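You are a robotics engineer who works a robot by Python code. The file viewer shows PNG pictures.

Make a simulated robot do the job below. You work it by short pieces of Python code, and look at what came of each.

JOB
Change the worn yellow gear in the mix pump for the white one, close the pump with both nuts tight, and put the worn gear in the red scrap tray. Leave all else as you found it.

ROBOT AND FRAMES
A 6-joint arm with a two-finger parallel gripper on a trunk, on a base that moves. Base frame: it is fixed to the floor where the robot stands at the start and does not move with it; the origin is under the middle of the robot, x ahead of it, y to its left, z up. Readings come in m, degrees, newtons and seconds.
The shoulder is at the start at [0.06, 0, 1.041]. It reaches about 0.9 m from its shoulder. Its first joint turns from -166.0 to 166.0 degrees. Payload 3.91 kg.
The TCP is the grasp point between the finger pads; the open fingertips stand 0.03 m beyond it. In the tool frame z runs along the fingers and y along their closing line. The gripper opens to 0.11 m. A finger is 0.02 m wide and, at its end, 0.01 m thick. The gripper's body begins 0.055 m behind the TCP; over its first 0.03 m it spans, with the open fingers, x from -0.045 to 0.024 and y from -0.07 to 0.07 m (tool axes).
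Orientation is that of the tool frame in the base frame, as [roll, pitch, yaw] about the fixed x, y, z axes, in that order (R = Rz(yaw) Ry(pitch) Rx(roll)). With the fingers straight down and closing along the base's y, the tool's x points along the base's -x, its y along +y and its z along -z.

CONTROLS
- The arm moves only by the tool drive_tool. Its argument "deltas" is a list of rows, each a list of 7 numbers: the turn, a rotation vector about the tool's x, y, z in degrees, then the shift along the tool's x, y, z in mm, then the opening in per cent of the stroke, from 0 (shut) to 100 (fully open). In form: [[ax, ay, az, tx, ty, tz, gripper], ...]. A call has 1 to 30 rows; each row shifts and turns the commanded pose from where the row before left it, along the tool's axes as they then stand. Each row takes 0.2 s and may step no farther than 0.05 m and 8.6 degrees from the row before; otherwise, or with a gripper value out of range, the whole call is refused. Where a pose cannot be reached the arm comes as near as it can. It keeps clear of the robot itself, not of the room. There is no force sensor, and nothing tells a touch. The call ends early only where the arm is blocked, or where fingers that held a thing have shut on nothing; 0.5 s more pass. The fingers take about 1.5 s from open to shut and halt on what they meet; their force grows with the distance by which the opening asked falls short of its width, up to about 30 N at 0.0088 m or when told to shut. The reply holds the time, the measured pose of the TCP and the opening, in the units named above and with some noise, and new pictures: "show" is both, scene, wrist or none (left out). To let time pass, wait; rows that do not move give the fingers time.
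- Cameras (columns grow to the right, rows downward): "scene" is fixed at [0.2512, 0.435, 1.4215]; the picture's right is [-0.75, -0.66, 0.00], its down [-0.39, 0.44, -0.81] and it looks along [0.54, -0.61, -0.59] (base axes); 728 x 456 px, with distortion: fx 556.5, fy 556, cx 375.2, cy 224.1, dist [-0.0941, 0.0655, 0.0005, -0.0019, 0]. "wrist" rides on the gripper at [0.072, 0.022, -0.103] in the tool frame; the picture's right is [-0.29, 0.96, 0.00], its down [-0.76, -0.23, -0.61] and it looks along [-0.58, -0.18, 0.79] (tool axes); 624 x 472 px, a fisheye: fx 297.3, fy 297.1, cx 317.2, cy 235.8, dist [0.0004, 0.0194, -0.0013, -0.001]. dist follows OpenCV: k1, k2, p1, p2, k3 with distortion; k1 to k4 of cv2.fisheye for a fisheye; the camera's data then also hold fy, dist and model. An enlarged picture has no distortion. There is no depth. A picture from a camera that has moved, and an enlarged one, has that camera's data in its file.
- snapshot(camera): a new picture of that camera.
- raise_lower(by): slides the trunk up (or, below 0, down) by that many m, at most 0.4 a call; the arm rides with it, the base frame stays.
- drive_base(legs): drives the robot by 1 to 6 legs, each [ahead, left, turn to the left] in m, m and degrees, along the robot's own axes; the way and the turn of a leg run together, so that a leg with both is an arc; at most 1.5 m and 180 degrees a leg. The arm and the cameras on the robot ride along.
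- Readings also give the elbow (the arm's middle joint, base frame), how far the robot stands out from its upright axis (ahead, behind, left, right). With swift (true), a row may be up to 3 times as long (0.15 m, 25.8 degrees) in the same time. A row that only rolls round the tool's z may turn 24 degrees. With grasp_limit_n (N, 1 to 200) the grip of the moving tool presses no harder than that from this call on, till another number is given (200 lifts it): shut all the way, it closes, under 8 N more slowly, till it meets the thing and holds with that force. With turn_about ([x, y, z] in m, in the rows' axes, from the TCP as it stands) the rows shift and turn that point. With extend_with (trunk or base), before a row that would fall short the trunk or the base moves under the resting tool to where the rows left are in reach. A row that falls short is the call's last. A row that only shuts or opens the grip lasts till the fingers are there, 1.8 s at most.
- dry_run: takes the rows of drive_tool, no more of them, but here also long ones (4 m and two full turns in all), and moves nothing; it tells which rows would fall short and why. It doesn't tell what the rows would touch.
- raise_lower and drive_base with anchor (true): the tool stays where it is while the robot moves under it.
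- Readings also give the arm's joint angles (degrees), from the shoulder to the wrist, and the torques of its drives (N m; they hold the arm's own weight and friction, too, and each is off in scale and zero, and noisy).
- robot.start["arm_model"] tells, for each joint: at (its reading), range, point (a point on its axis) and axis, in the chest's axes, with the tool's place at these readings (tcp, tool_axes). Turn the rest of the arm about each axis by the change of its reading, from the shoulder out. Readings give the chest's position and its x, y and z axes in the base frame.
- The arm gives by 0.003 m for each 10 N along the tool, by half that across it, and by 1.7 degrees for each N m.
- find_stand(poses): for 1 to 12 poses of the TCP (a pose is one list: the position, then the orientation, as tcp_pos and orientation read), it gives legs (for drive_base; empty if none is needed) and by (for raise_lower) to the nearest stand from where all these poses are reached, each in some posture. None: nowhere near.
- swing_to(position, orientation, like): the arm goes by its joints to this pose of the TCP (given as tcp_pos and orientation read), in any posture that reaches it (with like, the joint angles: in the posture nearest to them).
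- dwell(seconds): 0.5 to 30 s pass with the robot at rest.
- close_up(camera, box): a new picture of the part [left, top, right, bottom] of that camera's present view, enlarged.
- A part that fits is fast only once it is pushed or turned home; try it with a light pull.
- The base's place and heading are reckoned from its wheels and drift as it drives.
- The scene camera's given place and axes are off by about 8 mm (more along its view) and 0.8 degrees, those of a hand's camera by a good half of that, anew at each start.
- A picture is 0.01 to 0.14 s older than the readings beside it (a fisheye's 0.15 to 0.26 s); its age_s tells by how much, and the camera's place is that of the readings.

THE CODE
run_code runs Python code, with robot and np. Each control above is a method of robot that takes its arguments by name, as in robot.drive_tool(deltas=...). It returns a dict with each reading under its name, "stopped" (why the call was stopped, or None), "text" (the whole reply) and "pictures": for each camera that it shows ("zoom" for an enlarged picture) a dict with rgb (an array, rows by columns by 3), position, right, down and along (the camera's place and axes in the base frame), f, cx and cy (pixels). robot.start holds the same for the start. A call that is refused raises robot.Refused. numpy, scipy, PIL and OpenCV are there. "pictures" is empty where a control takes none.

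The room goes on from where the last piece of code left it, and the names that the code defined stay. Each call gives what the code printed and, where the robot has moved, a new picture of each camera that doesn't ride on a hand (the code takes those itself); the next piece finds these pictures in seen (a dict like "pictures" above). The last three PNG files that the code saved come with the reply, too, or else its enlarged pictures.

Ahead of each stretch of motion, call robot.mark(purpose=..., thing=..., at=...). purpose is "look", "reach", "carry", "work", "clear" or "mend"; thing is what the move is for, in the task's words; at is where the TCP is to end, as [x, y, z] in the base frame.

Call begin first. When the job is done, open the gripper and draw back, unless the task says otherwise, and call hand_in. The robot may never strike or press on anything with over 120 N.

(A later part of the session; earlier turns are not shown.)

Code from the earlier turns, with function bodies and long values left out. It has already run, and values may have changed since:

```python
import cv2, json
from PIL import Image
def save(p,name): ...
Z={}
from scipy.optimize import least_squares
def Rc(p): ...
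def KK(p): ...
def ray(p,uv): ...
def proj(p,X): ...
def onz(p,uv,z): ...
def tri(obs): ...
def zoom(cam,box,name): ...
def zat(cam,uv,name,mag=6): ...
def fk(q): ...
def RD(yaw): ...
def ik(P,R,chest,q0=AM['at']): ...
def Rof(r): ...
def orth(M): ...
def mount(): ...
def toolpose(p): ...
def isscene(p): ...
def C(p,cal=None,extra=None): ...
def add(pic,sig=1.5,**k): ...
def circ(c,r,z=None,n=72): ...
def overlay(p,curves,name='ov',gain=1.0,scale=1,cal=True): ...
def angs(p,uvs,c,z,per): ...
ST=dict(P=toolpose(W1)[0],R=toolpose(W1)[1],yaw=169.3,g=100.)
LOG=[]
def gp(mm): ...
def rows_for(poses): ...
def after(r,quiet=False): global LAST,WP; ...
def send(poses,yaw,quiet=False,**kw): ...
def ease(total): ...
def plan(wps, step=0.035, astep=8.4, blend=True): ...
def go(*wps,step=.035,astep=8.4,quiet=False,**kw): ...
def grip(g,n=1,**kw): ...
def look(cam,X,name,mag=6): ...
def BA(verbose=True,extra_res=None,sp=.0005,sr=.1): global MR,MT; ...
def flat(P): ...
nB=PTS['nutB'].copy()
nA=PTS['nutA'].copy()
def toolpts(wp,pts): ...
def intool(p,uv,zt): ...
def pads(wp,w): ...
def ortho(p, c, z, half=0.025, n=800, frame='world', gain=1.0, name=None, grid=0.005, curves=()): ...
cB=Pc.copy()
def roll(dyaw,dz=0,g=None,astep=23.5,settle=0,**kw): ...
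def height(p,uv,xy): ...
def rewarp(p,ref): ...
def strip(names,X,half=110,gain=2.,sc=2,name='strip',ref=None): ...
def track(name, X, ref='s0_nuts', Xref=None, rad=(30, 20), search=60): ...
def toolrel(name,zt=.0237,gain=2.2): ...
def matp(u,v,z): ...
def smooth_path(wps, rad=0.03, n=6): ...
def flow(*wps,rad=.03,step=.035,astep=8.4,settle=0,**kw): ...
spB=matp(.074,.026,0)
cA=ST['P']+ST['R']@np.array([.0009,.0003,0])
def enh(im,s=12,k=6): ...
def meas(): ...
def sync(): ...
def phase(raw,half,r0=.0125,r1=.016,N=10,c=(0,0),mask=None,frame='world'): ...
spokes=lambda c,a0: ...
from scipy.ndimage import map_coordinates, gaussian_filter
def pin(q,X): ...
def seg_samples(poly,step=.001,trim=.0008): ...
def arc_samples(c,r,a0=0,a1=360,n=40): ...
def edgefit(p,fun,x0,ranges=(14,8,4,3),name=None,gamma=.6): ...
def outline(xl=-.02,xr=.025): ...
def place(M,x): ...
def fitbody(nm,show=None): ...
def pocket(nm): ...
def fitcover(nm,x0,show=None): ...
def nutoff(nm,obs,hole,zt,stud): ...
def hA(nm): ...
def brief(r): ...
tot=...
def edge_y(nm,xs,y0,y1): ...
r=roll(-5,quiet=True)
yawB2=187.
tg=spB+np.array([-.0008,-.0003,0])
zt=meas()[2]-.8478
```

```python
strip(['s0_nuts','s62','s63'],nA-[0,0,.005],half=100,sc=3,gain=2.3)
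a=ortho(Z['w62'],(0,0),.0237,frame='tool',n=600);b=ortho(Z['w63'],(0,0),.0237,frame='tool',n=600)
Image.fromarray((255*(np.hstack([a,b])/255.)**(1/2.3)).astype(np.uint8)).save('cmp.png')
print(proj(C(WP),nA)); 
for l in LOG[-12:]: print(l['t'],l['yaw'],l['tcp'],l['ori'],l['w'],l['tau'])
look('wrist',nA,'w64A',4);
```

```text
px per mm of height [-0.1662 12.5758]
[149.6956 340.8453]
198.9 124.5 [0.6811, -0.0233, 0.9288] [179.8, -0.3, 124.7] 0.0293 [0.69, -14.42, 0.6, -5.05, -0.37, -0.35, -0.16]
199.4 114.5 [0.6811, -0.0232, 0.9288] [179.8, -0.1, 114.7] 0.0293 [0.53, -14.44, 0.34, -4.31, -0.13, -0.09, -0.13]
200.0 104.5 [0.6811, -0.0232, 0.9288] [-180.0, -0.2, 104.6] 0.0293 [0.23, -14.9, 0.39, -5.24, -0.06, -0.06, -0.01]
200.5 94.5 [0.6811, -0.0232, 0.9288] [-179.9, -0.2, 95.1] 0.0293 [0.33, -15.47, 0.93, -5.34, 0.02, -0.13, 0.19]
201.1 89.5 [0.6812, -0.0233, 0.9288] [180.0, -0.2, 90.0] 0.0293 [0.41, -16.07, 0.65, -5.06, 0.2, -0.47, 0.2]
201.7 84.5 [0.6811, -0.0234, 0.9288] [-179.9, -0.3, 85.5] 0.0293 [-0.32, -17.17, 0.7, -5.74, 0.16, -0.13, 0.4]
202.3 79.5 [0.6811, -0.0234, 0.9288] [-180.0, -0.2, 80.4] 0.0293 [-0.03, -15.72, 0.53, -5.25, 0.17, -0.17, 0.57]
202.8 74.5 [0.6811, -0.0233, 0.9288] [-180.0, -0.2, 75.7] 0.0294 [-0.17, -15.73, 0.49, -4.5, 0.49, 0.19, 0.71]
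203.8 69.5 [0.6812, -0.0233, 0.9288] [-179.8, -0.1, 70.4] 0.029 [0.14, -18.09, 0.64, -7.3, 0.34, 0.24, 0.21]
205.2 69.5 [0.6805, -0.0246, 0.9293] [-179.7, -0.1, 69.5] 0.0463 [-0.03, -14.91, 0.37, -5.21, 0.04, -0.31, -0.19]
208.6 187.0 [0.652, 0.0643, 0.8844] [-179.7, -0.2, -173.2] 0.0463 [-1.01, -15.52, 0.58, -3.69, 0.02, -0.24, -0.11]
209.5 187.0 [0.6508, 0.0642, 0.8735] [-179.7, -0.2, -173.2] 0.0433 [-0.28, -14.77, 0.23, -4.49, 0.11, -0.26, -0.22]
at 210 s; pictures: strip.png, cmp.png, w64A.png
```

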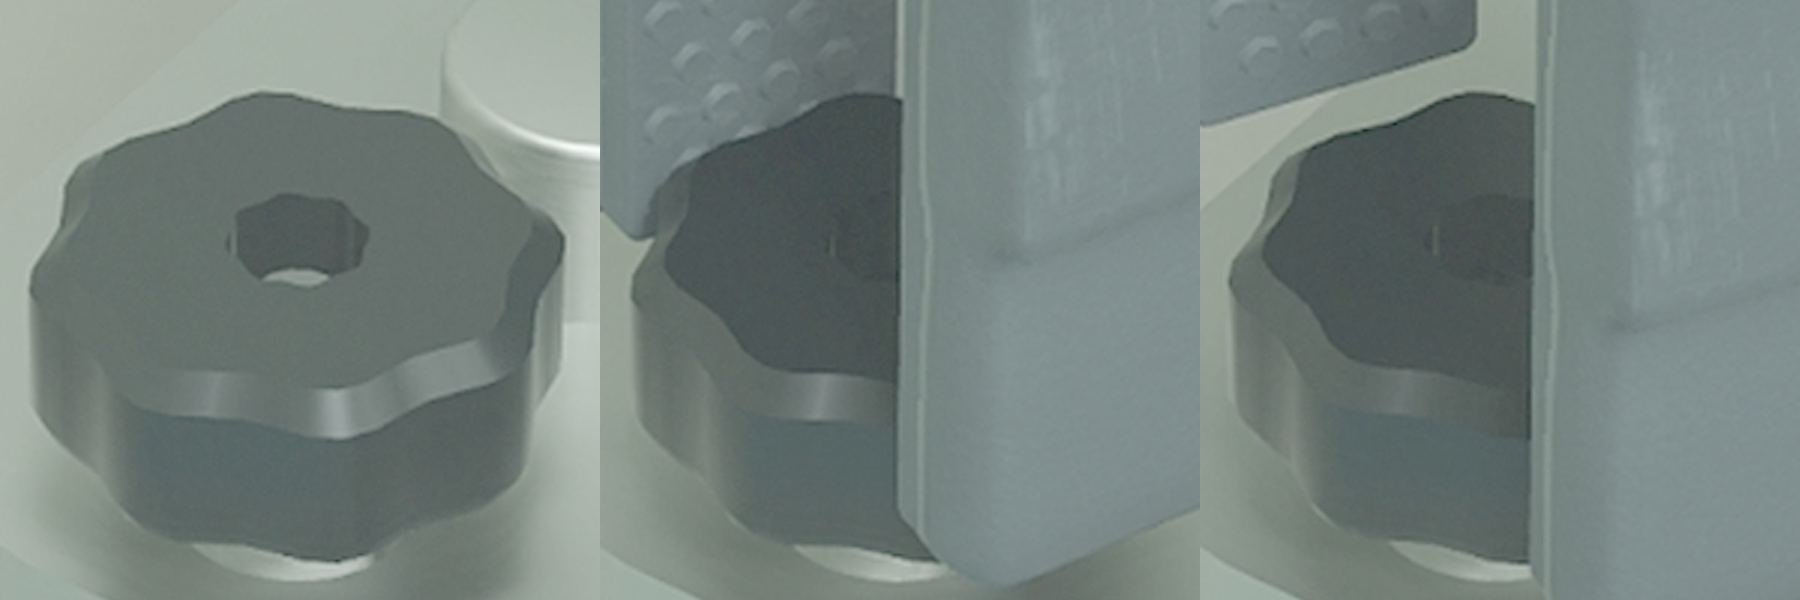

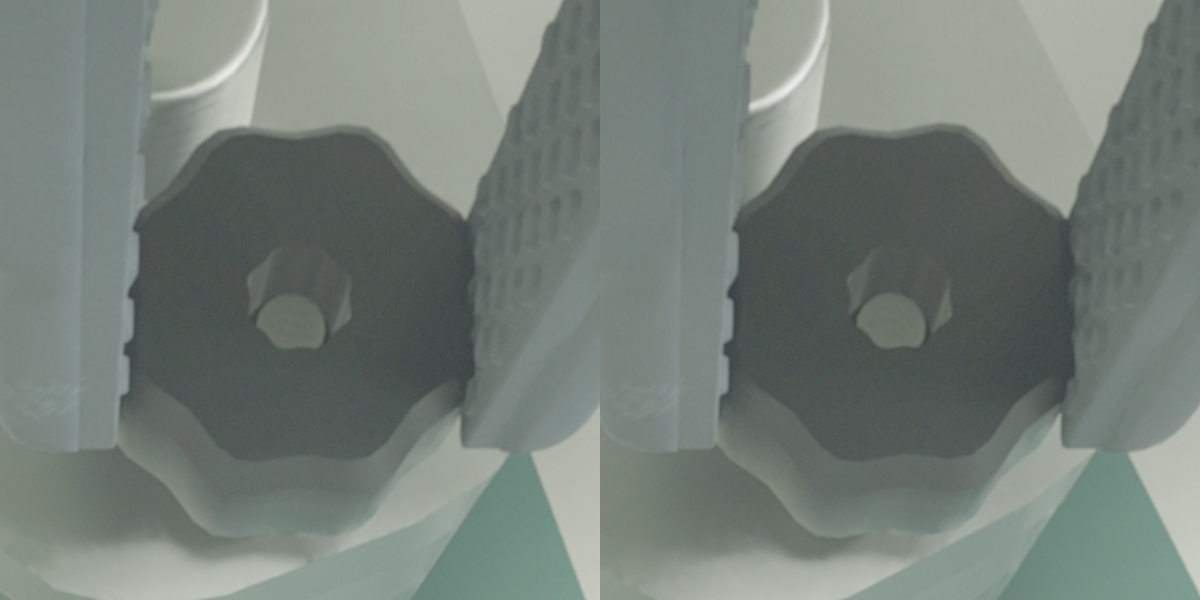

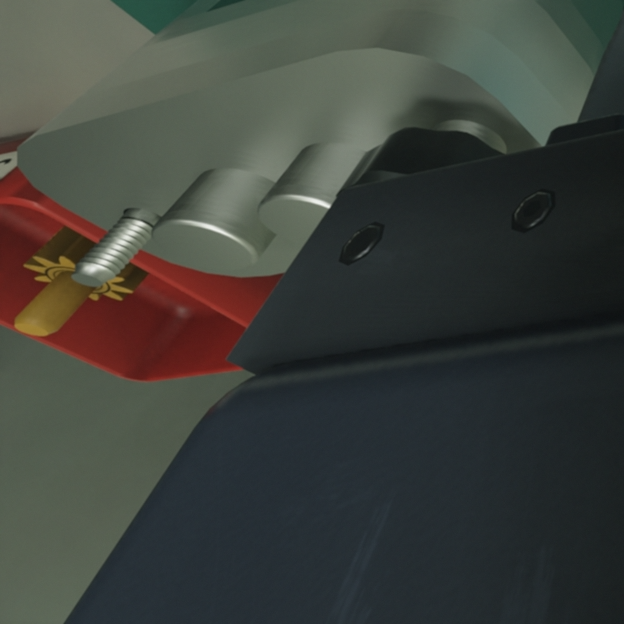

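```python
Pc=ST['P']+ST['R']@np.array([.0003,-.0008,.0032])
r=send([(Pc,ST['R'],gp(40)),(Pc,ST['R'],0),(Pc,ST['R'],0)],yawB2); assert abs(r['grip_width']-.0292)<.001
ztB=meas()[2]-.8478; print(ztB); toolrel('w65',zt=ztB)
tg=cB+(np.array([.6805,-.0251,0])-cA); tg[2]=0; print(tg)
robot.mark(purpose='carry',thing='right nut',at=[float(tg[0]),float(tg[1]),.932])
ps=plan(smooth_path([(np.r_[ST['P'][:2],.975],yawB2+28,0),(tg+[0,0,.972],320,0),(tg+[0,0,.953],322.5,0)],rad=.025),step=.03)
ps+=[(tg+[0,0,z],RD(322.5),0) for z in (.950,.949,.949,.949)]
send(ps,322.5)
toolrel('w66',zt=ztB); look('scene',nB,'s66',8);
```

```text
t 210.6 stop None cmd [0.6512 0.0618 0.8738] 187.0 | err mm cam [-0.1  1.5 -3.7] tcp [ 0.2  0.6 -3.3] rot [-0.18 -0.07 -0.06] w 0.0291 q7 1.8 tau [-0.56, -15.41, 0.41, -4.0, 0.05, -0.24, -0.21]
0.0225195858149273
[ 0.6934 -0.1211  0.    ]
t 215.1 stop None cmd [ 0.6934 -0.1211  0.949 ] 322.5 | err mm cam [-0.5  1.1 -3.6] tcp [ 0.8  2.1 -1.6] rot [-0.17  0.01  0.07] w 0.0291 q7 -157.2 tau [-0.82, -16.17, 0.52, -5.57, 0.03, -0.23, -0.09]
at 215 s; pictures: scene, w66.png, o_w66.png, s66.png
```

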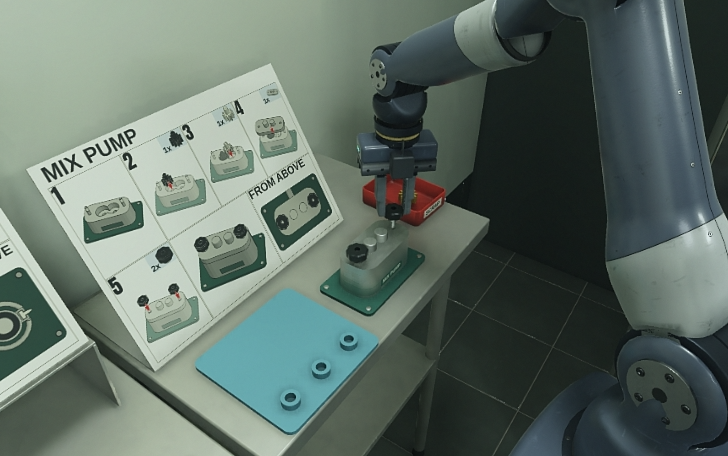

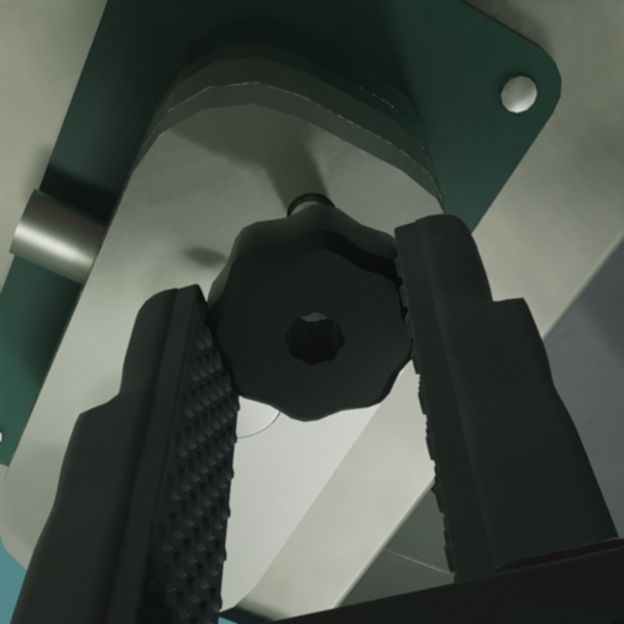

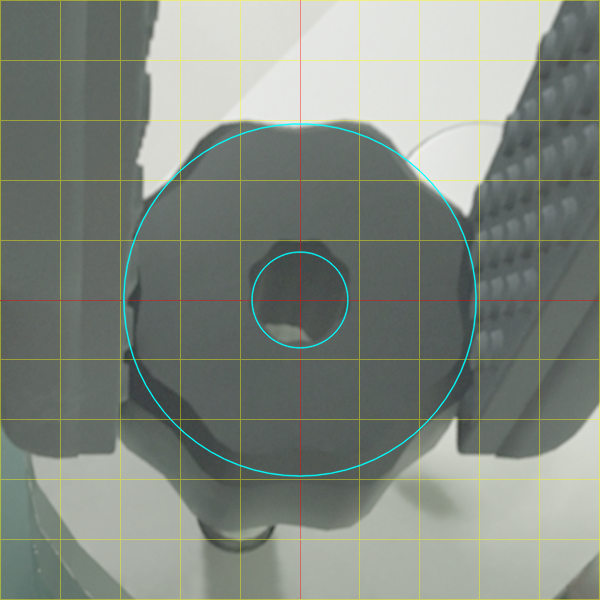

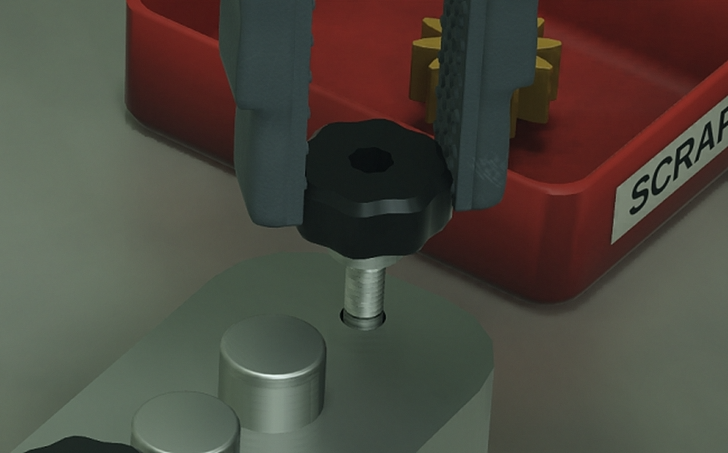

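```python
p=Z['w66']; zc=toolpose(p)[0][2]-(meas()[2]-.8842)
pts=onz(C(p),[(287.5,211),(294,199),(310,193),(326,197.5),(334,207)],zc)
s=least_squares(lambda x:np.hypot(pts[:,0]-x[0],pts[:,1]-x[1])-.0046,nB[:2])
Xn=toolpts(p,intool(p,(315,337.5),ztB))[0]
print('hole',s.x,'nut',Xn,'nut-hole',((Xn[:2]-s.x)*1000).round(2),s.fun*1000)
print(height(Z['s66'],(371,160),nB),meas()[2]-ztB)
def hB(nm):
    look('scene',nB,nm,8); return track(nm,nB,ref='s11',Xref=nB+[0,0,.00211],search=80)+.00211
print(hB('s66'))
```

```text
hole [ 0.6932 -0.1211] nut [ 0.6923 -0.1199  0.9229] nut-hole [-0.9   1.15] [-0.1411  0.0829  0.0253 -0.0156 -0.0783]
(np.float64(0.92224), array([1.4, 0.1])) 0.9238968849892096
s66 rise mm 15.54 side px [1.  0.1] score 0.99
0.017652282056056123
at 215 s; pictures: s66.png
```

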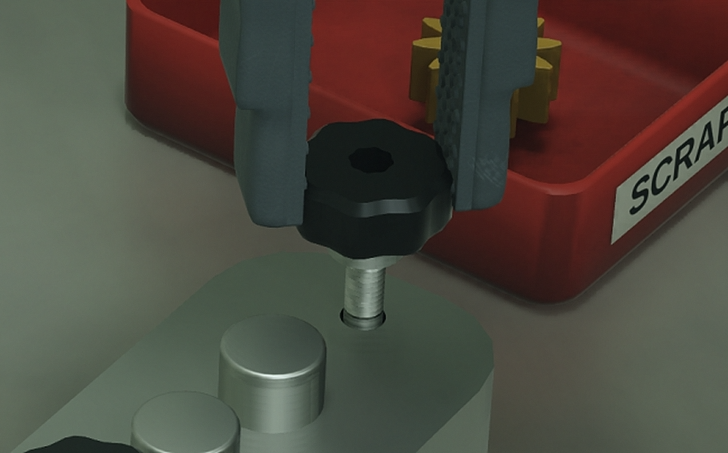

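```python
tg=ST['P']+np.array([.0007,-.0010,0])
send([(tg+[0,0,dz],ST['R'],0) for dz in (-.001,-.0035,-.0065,-.009)],322.5)
h=hB('s67'); print(h)
if h<.0115:
    send([(tg+[0,0,dz],ST['R'],0) for dz in (-.012,-.0145,-.0158,-.0158)],322.5)
    h=hB('s68'); print(h)
toolrel('w68',zt=ztB)
```

```text
t 216.2 stop None cmd [ 0.6941 -0.1221  0.94  ] 322.5 | err mm cam [ 0.4  1.4 -5.4] tcp [ 0.8  1.  -3.1] rot [-0.13 -0.04 -0.  ] w 0.0291 q7 -157.3 tau [-0.3, -16.32, 0.71, -5.72, 0.09, -0.32, -0.18]
s67 rise mm 7.03 side px [1.7 0.1] score 0.99
0.009142282056056106
t 217.1 stop None cmd [ 0.6941 -0.1221  0.9332] 322.5 | err mm cam [-1.2  1.7 -1.9] tcp [-0.1  0.8  0. ] rot [-0.06 -0.01 -0.1 ] w 0.0291 q7 -157.3 tau [-0.68, -13.09, 0.54, -3.43, 0.0, 0.08, -0.23]
s68 rise mm 2.84 side px [-0.1 -0. ] score 0.99
0.004952282056056078
at 217 s; pictures: scene, s68.png, w68.png, o_w68.png
```

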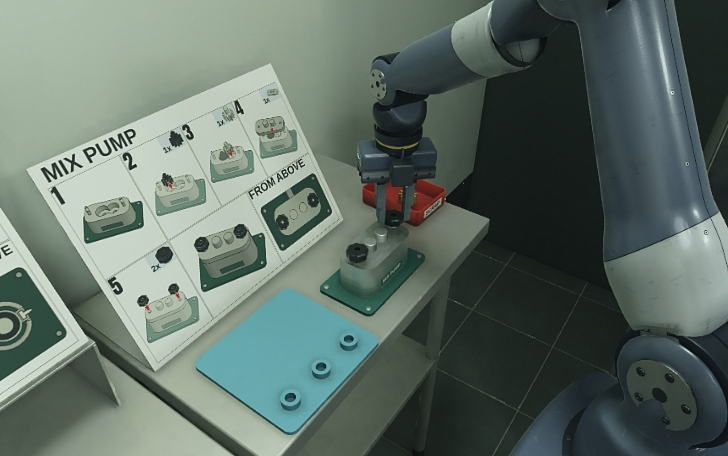

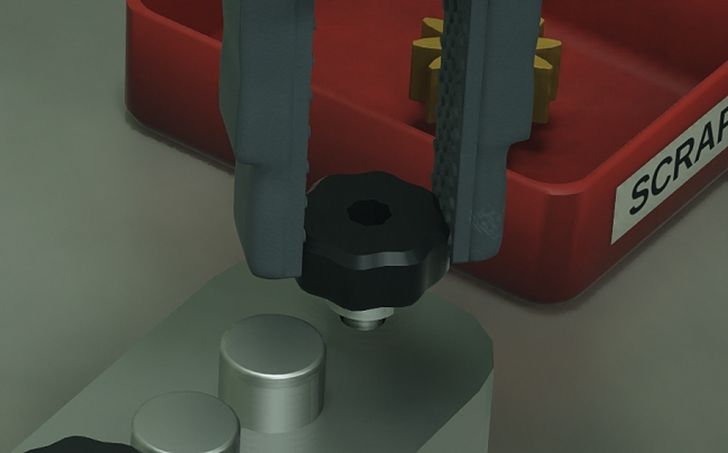

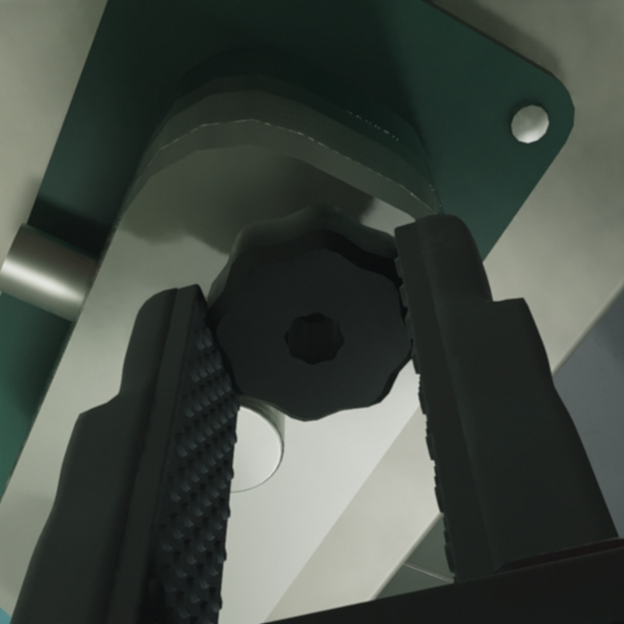

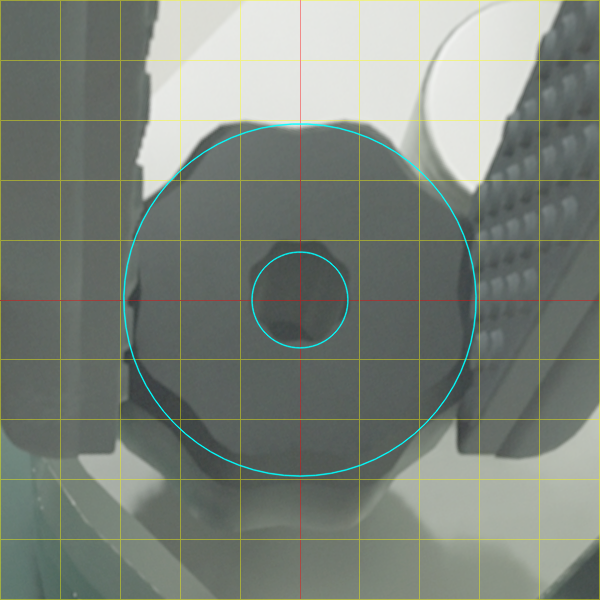

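```python
robot.mark(purpose='work',thing='right nut',at=[float(cB[0]),float(cB[1]),.929])
prev=h
for k in range(4):
    if k>0:
        r=grip(0,quiet=True); assert abs(r['grip_width']-.0292)<.001
    r=roll(-315,dz=-.0005 if k==0 else -.0011)
    assert not r['stopped'] and abs(r['grip_width']-.0292)<.001
    grip(gp(42),quiet=True)
    ez=(meas()-ST['P'])[2]; ez=.5*(ez-.0033)
    r=roll(315 if k<3 else 270,dz=(.9302 if k<3 else .9294)-ez-ST['P'][2],settle=0 if k<3 else 1)
    h=hB(f's69_{k}'); print(h)
    if abs(prev-h-.00109)>.0002: break
    prev=h
toolrel('w70',zt=meas()[2]-.9048-h)
```

```text
t 220.5 stop None cmd [ 0.6941 -0.1221  0.9327] 7.5 | err mm cam [ 1.2  1.8 -1.9] tcp [ 0.9  2.2 -1.3] rot [ 0.04 -0.25 -0.09] w 0.0291 q7 157.5 tau [0.95, -15.09, 0.53, -4.61, -0.43, -0.03, -0.18]
t 224.4 stop None cmd [ 0.6941 -0.1221  0.9333] 322.5 | err mm cam [-1.1  1.6 -2. ] tcp [-1.3  0.3 -1.2] rot [-0.31 -0.07  0.33] w 0.042 q7 -157.4 tau [-0.56, -16.51, 0.67, -4.83, 0.06, -0.28, -0.09]
s69_0 rise mm 1.78 side px [-0. -0.] score 0.99
0.003892282056056128
t 228.6 stop None cmd [ 0.6941 -0.1221  0.9322] 7.5 | err mm cam [ 0.3  0.9 -3.6] tcp [ 0.2  1.3 -2.2] rot [-0.02 -0.2  -0.01] w 0.0292 q7 157.6 tau [0.22, -15.46, 0.91, -5.23, -0.33, -0.14, -0.18]
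t 232.5 stop None cmd [ 0.6941 -0.1221  0.933 ] 322.5 | err mm cam [-1.4  0.8 -2.1] tcp [ 0.5  1.7 -1.8] rot [-0.25  0.1   0.4 ] w 0.0423 q7 -157.4 tau [-0.63, -15.88, 0.4, -5.74, 0.05, -0.12, -0.12]
s69_1 rise mm 0.71 side px [-0. -0.] score 0.99
0.0028222820560561126
t 236.7 stop None cmd [ 0.6941 -0.1221  0.9319] 7.5 | err mm cam [-0.6  1.1 -2.9] tcp [ 0.3  1.6 -2.2] rot [-0.03 -0.22  0.09] w 0.0289 q7 157.6 tau [0.37, -15.51, 1.0, -5.1, -0.15, -0.37, -0.1]
t 240.6 stop None cmd [ 0.6941 -0.1221  0.9336] 322.5 | err mm cam [-0.5  0.6 -2.8] tcp [ 0.8  1.4 -2.7] rot [-0.24  0.15  0.17] w 0.0421 q7 -157.4 tau [-0.41, -17.14, 0.72, -4.98, -0.01, -0.3, -0.11]
s69_2 rise mm -0.39 side px [-0. -0.] score 0.99
0.0017222820560561227
t 244.8 stop None cmd [ 0.6941 -0.1221  0.9325] 7.5 | err mm cam [-0.5 -0.4 -3.2] tcp [ 1.7  1.2 -3.2] rot [-0.01 -0.22 -0.04] w 0.0292 q7 157.7 tau [0.39, -15.35, 0.7, -5.56, -0.28, -0.33, -0.18]
t 248.4 stop None cmd [ 0.6941 -0.1221  0.9329] 277.5 | err mm cam [ 0.5  1.2 -4.1] tcp [ 1.1 -0.4 -3.9] rot [-0.28 -0.11  0.08] w 0.0419 q7 -112.3 tau [-0.54, -16.08, 0.42, -5.39, -0.02, -0.3, -0.16]
s69_3 rise mm -1.46 side px [0.2 0. ] score 0.99
0.0006522820560561074
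at 248 s; pictures: scene, s69_3.png, w70.png, o_w70.png
```

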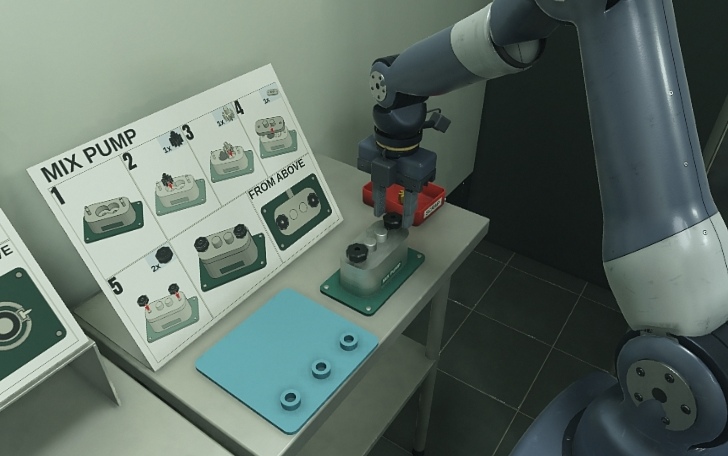

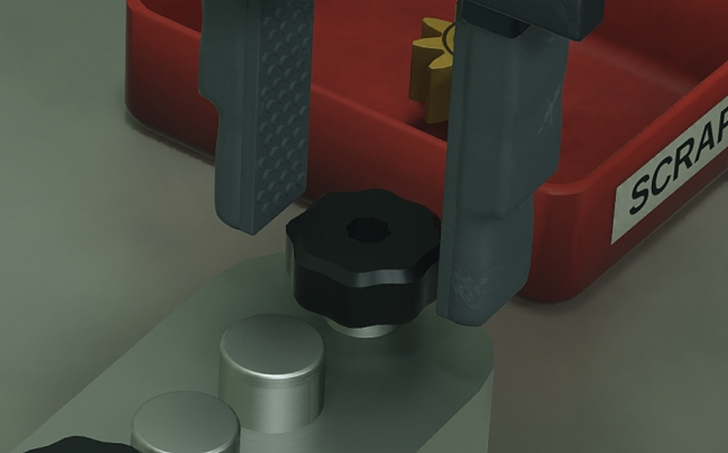

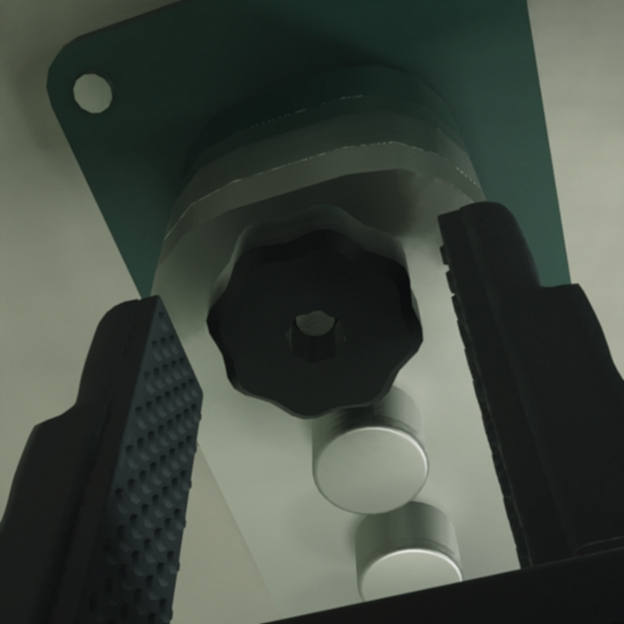

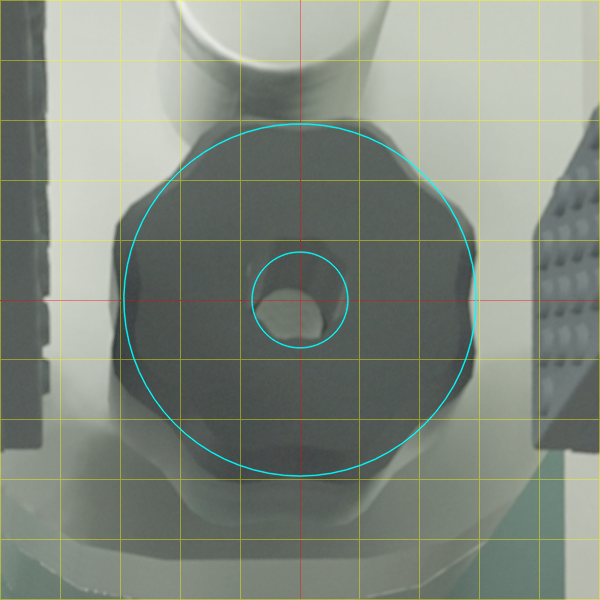

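```python
r=grip(0,quiet=True); assert abs(r['grip_width']-.0292)<.001
r=roll(-195,dz=-.0006,quiet=True); brief(r); tot=195
for d in (12,7):
    if r['joint torques'][6]>.62 or r['grip_width']>.0298 or r['stopped']: break
    r=roll(-d,astep=8,quiet=True); tot+=d; brief(r)
print(tot)
toolrel('w71',zt=.0237); look('scene',nB,'s71',8); zat('scene',(375,240),'s71n',8);
```

```text
yaw 82.5 meas 83.1 q7 81.9 tau7 0.18 w 0.029 None
yaw 70.5 meas 71.6 q7 93.4 tau7 0.4 w 0.0291 None
yaw 63.5 meas 64.9 q7 100.1 tau7 0.55 w 0.0291 None
214
at 253 s; pictures: scene, o_w71.png, s71.png, s71n.png
```

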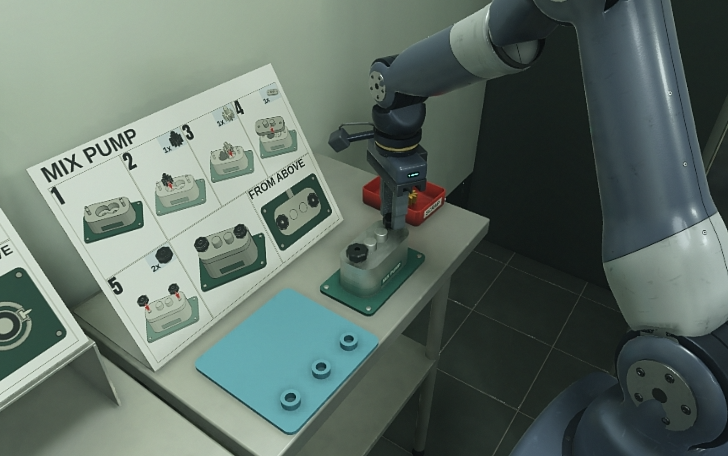

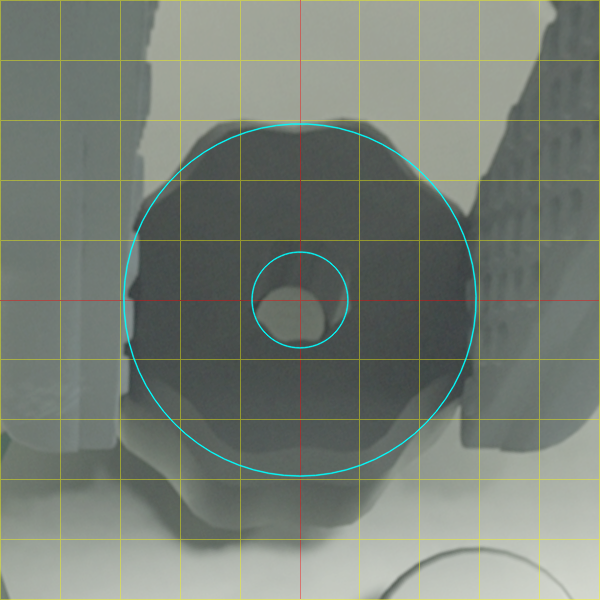

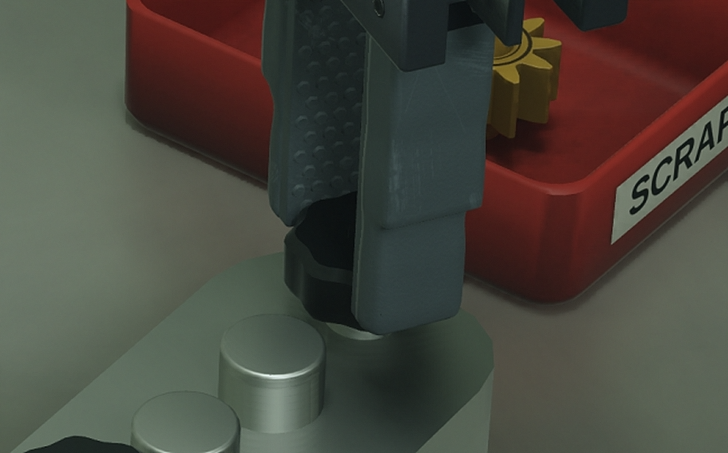

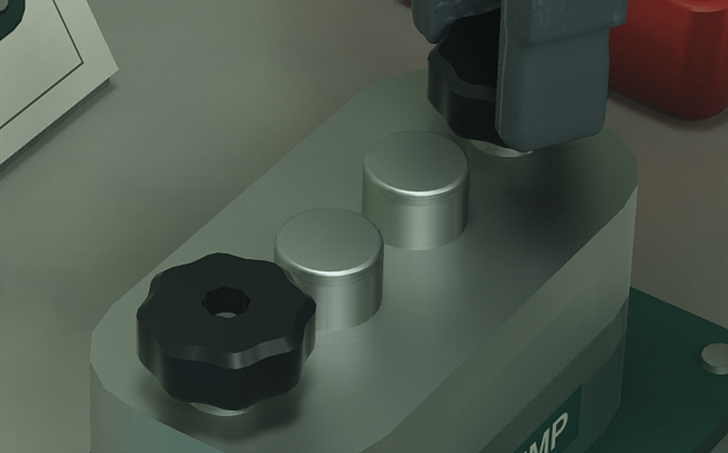

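```python
for lab,xs,y0,y1 in (('A back edge',range(208,232),246,262),('A back edge 2',range(262,285),252,275),('A front low edge',range(178,192),396,410),('A front low 2',range(225,250),400,412),('collar foot',range(215,226),410,422),('bossA back',range(318,340),200,214),('cover back edge',range(365,385),68,92)):
    a=edge_y('s0_nuts',xs,y0,y1);b=edge_y('s71n',xs,y0,y1); print(lab,a.mean().round(2),b.mean().round(2),'lower by mm',(np.median(b-a)/4.2).round(3))
a=Z['s0_nuts']['rgb'].astype(float);b=Z['s71n']['rgb'].astype(float)
Image.fromarray(cv2.resize(np.clip(128+4*(b-a),0,255).astype(np.uint8)[120:450,90:520],None,fx=2.5,fy=2.5)).save('diff.png')
```

```text
A back edge 253.27 253.07 lower by mm -0.076
A back edge 2 262.95 263.15 lower by mm 0.049
A front low edge 401.46 400.86 lower by mm -0.118
A front low 2 409.13 409.42 lower by mm 0.077
collar foot 415.15 415.19 lower by mm 0.001
bossA back 207.0 207.3 lower by mm 0.073
cover back edge 83.03 83.17 lower by mm -0.011
at 253 s; pictures: diff.png
```

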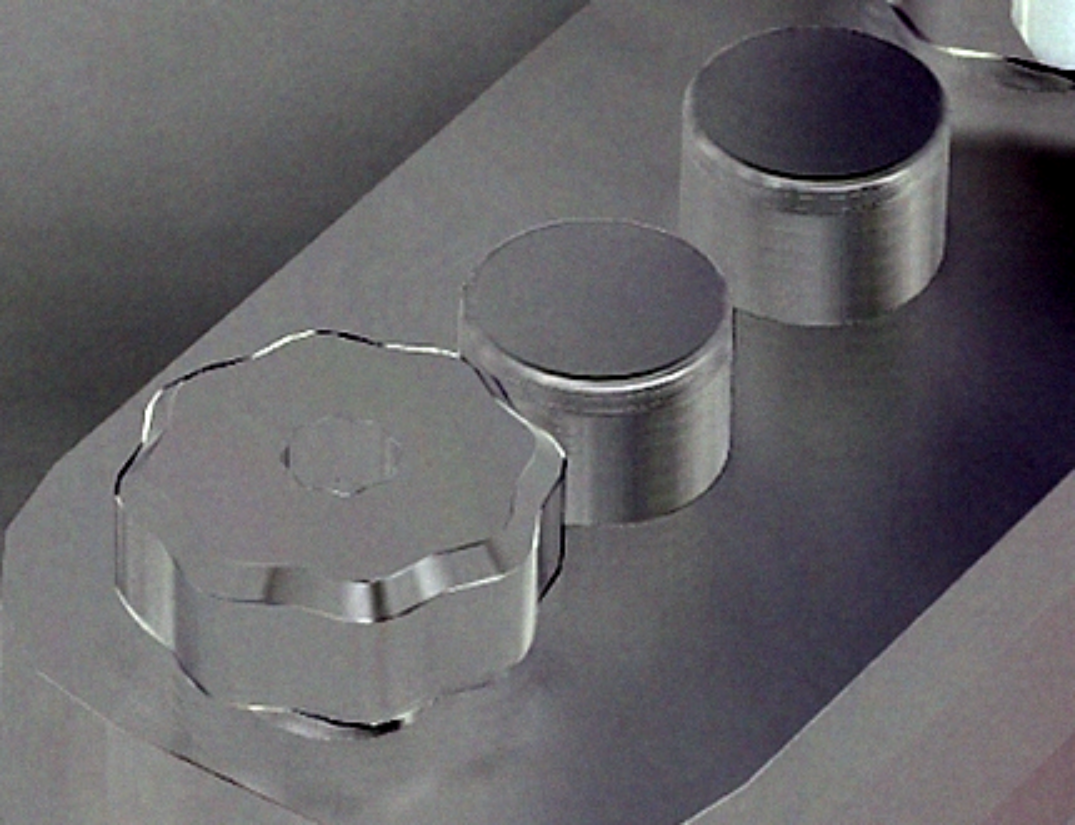

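```python
end=np.array([.60,-.15,1.03])
robot.mark(purpose='clear',thing='right nut',at=end.tolist())
grip(gp(48),quiet=True)
flow((np.r_[ST['P'][:2],.99],ST['yaw'],gp(70)),(end,ST['yaw'],100),rad=.03,settle=1)
zat('scene',(375,240),'s72n',8); zoom('scene',[310,160,460,320],'final')
print(height(Z['s72n'],(511,49),nB)); track('s72n',nB,search=20); track('s72n',nA,Xref=nA,search=20)
strip(['s0_nuts','s72n'],nB-[0,0,.012],half=100,sc=3)
```

```text
t 255.3 stop None cmd [ 0.6  -0.15  1.03] 63.5 | err mm cam [-0.4  1.1 -5.5] tcp [-0.9 -0.2 -3.5] rot [ 0.03 -0.18  0.  ] w 0.1095 q7 94.0 tau [-0.86, -10.9, 0.8, -6.14, -0.02, -0.11, -0.14]
(np.float64(0.9048), array([0.6, 0. ]))
s72n rise mm -0.04 side px [0.1 0. ] score 0.98
s72n rise mm -0.01 side px [0.2 0. ] score 0.99
px per mm of height [-0.7256 12.0355]
at 255 s; pictures: scene, s72n.png, final.png, strip.png
```

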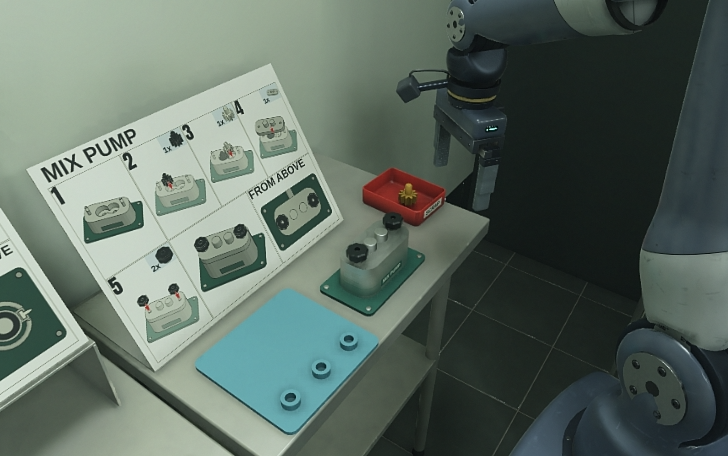

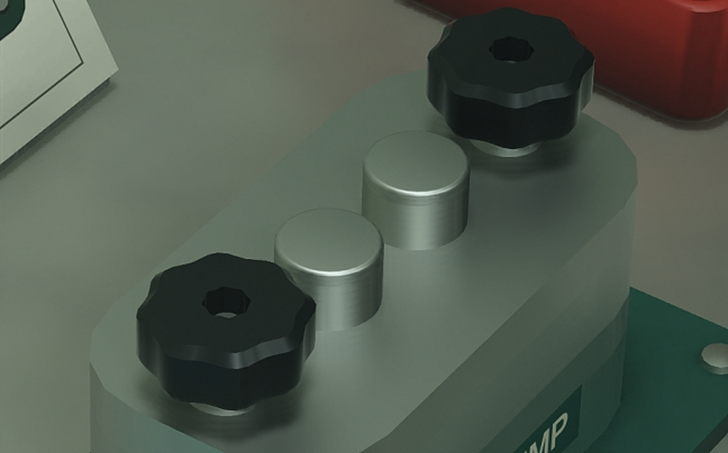

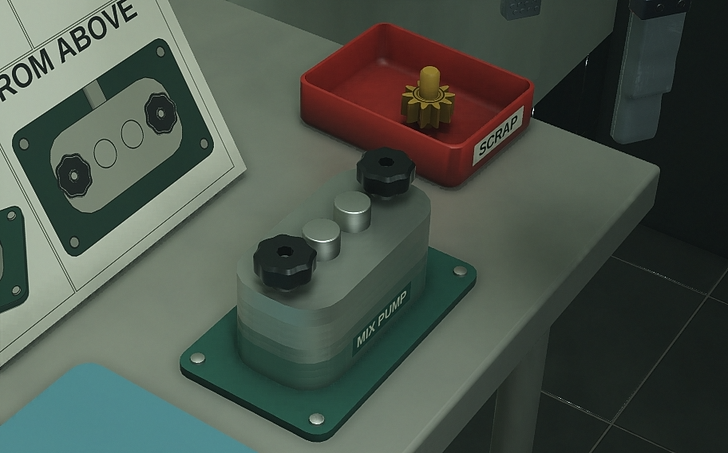

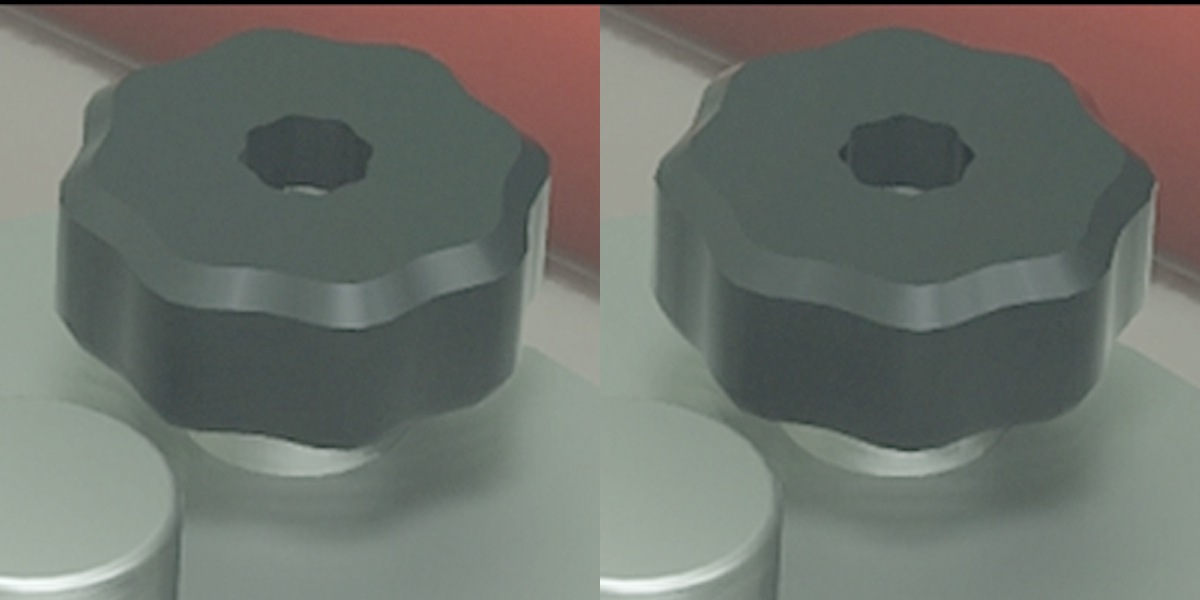

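Request:
hand_in()

```text
Handed in.
```

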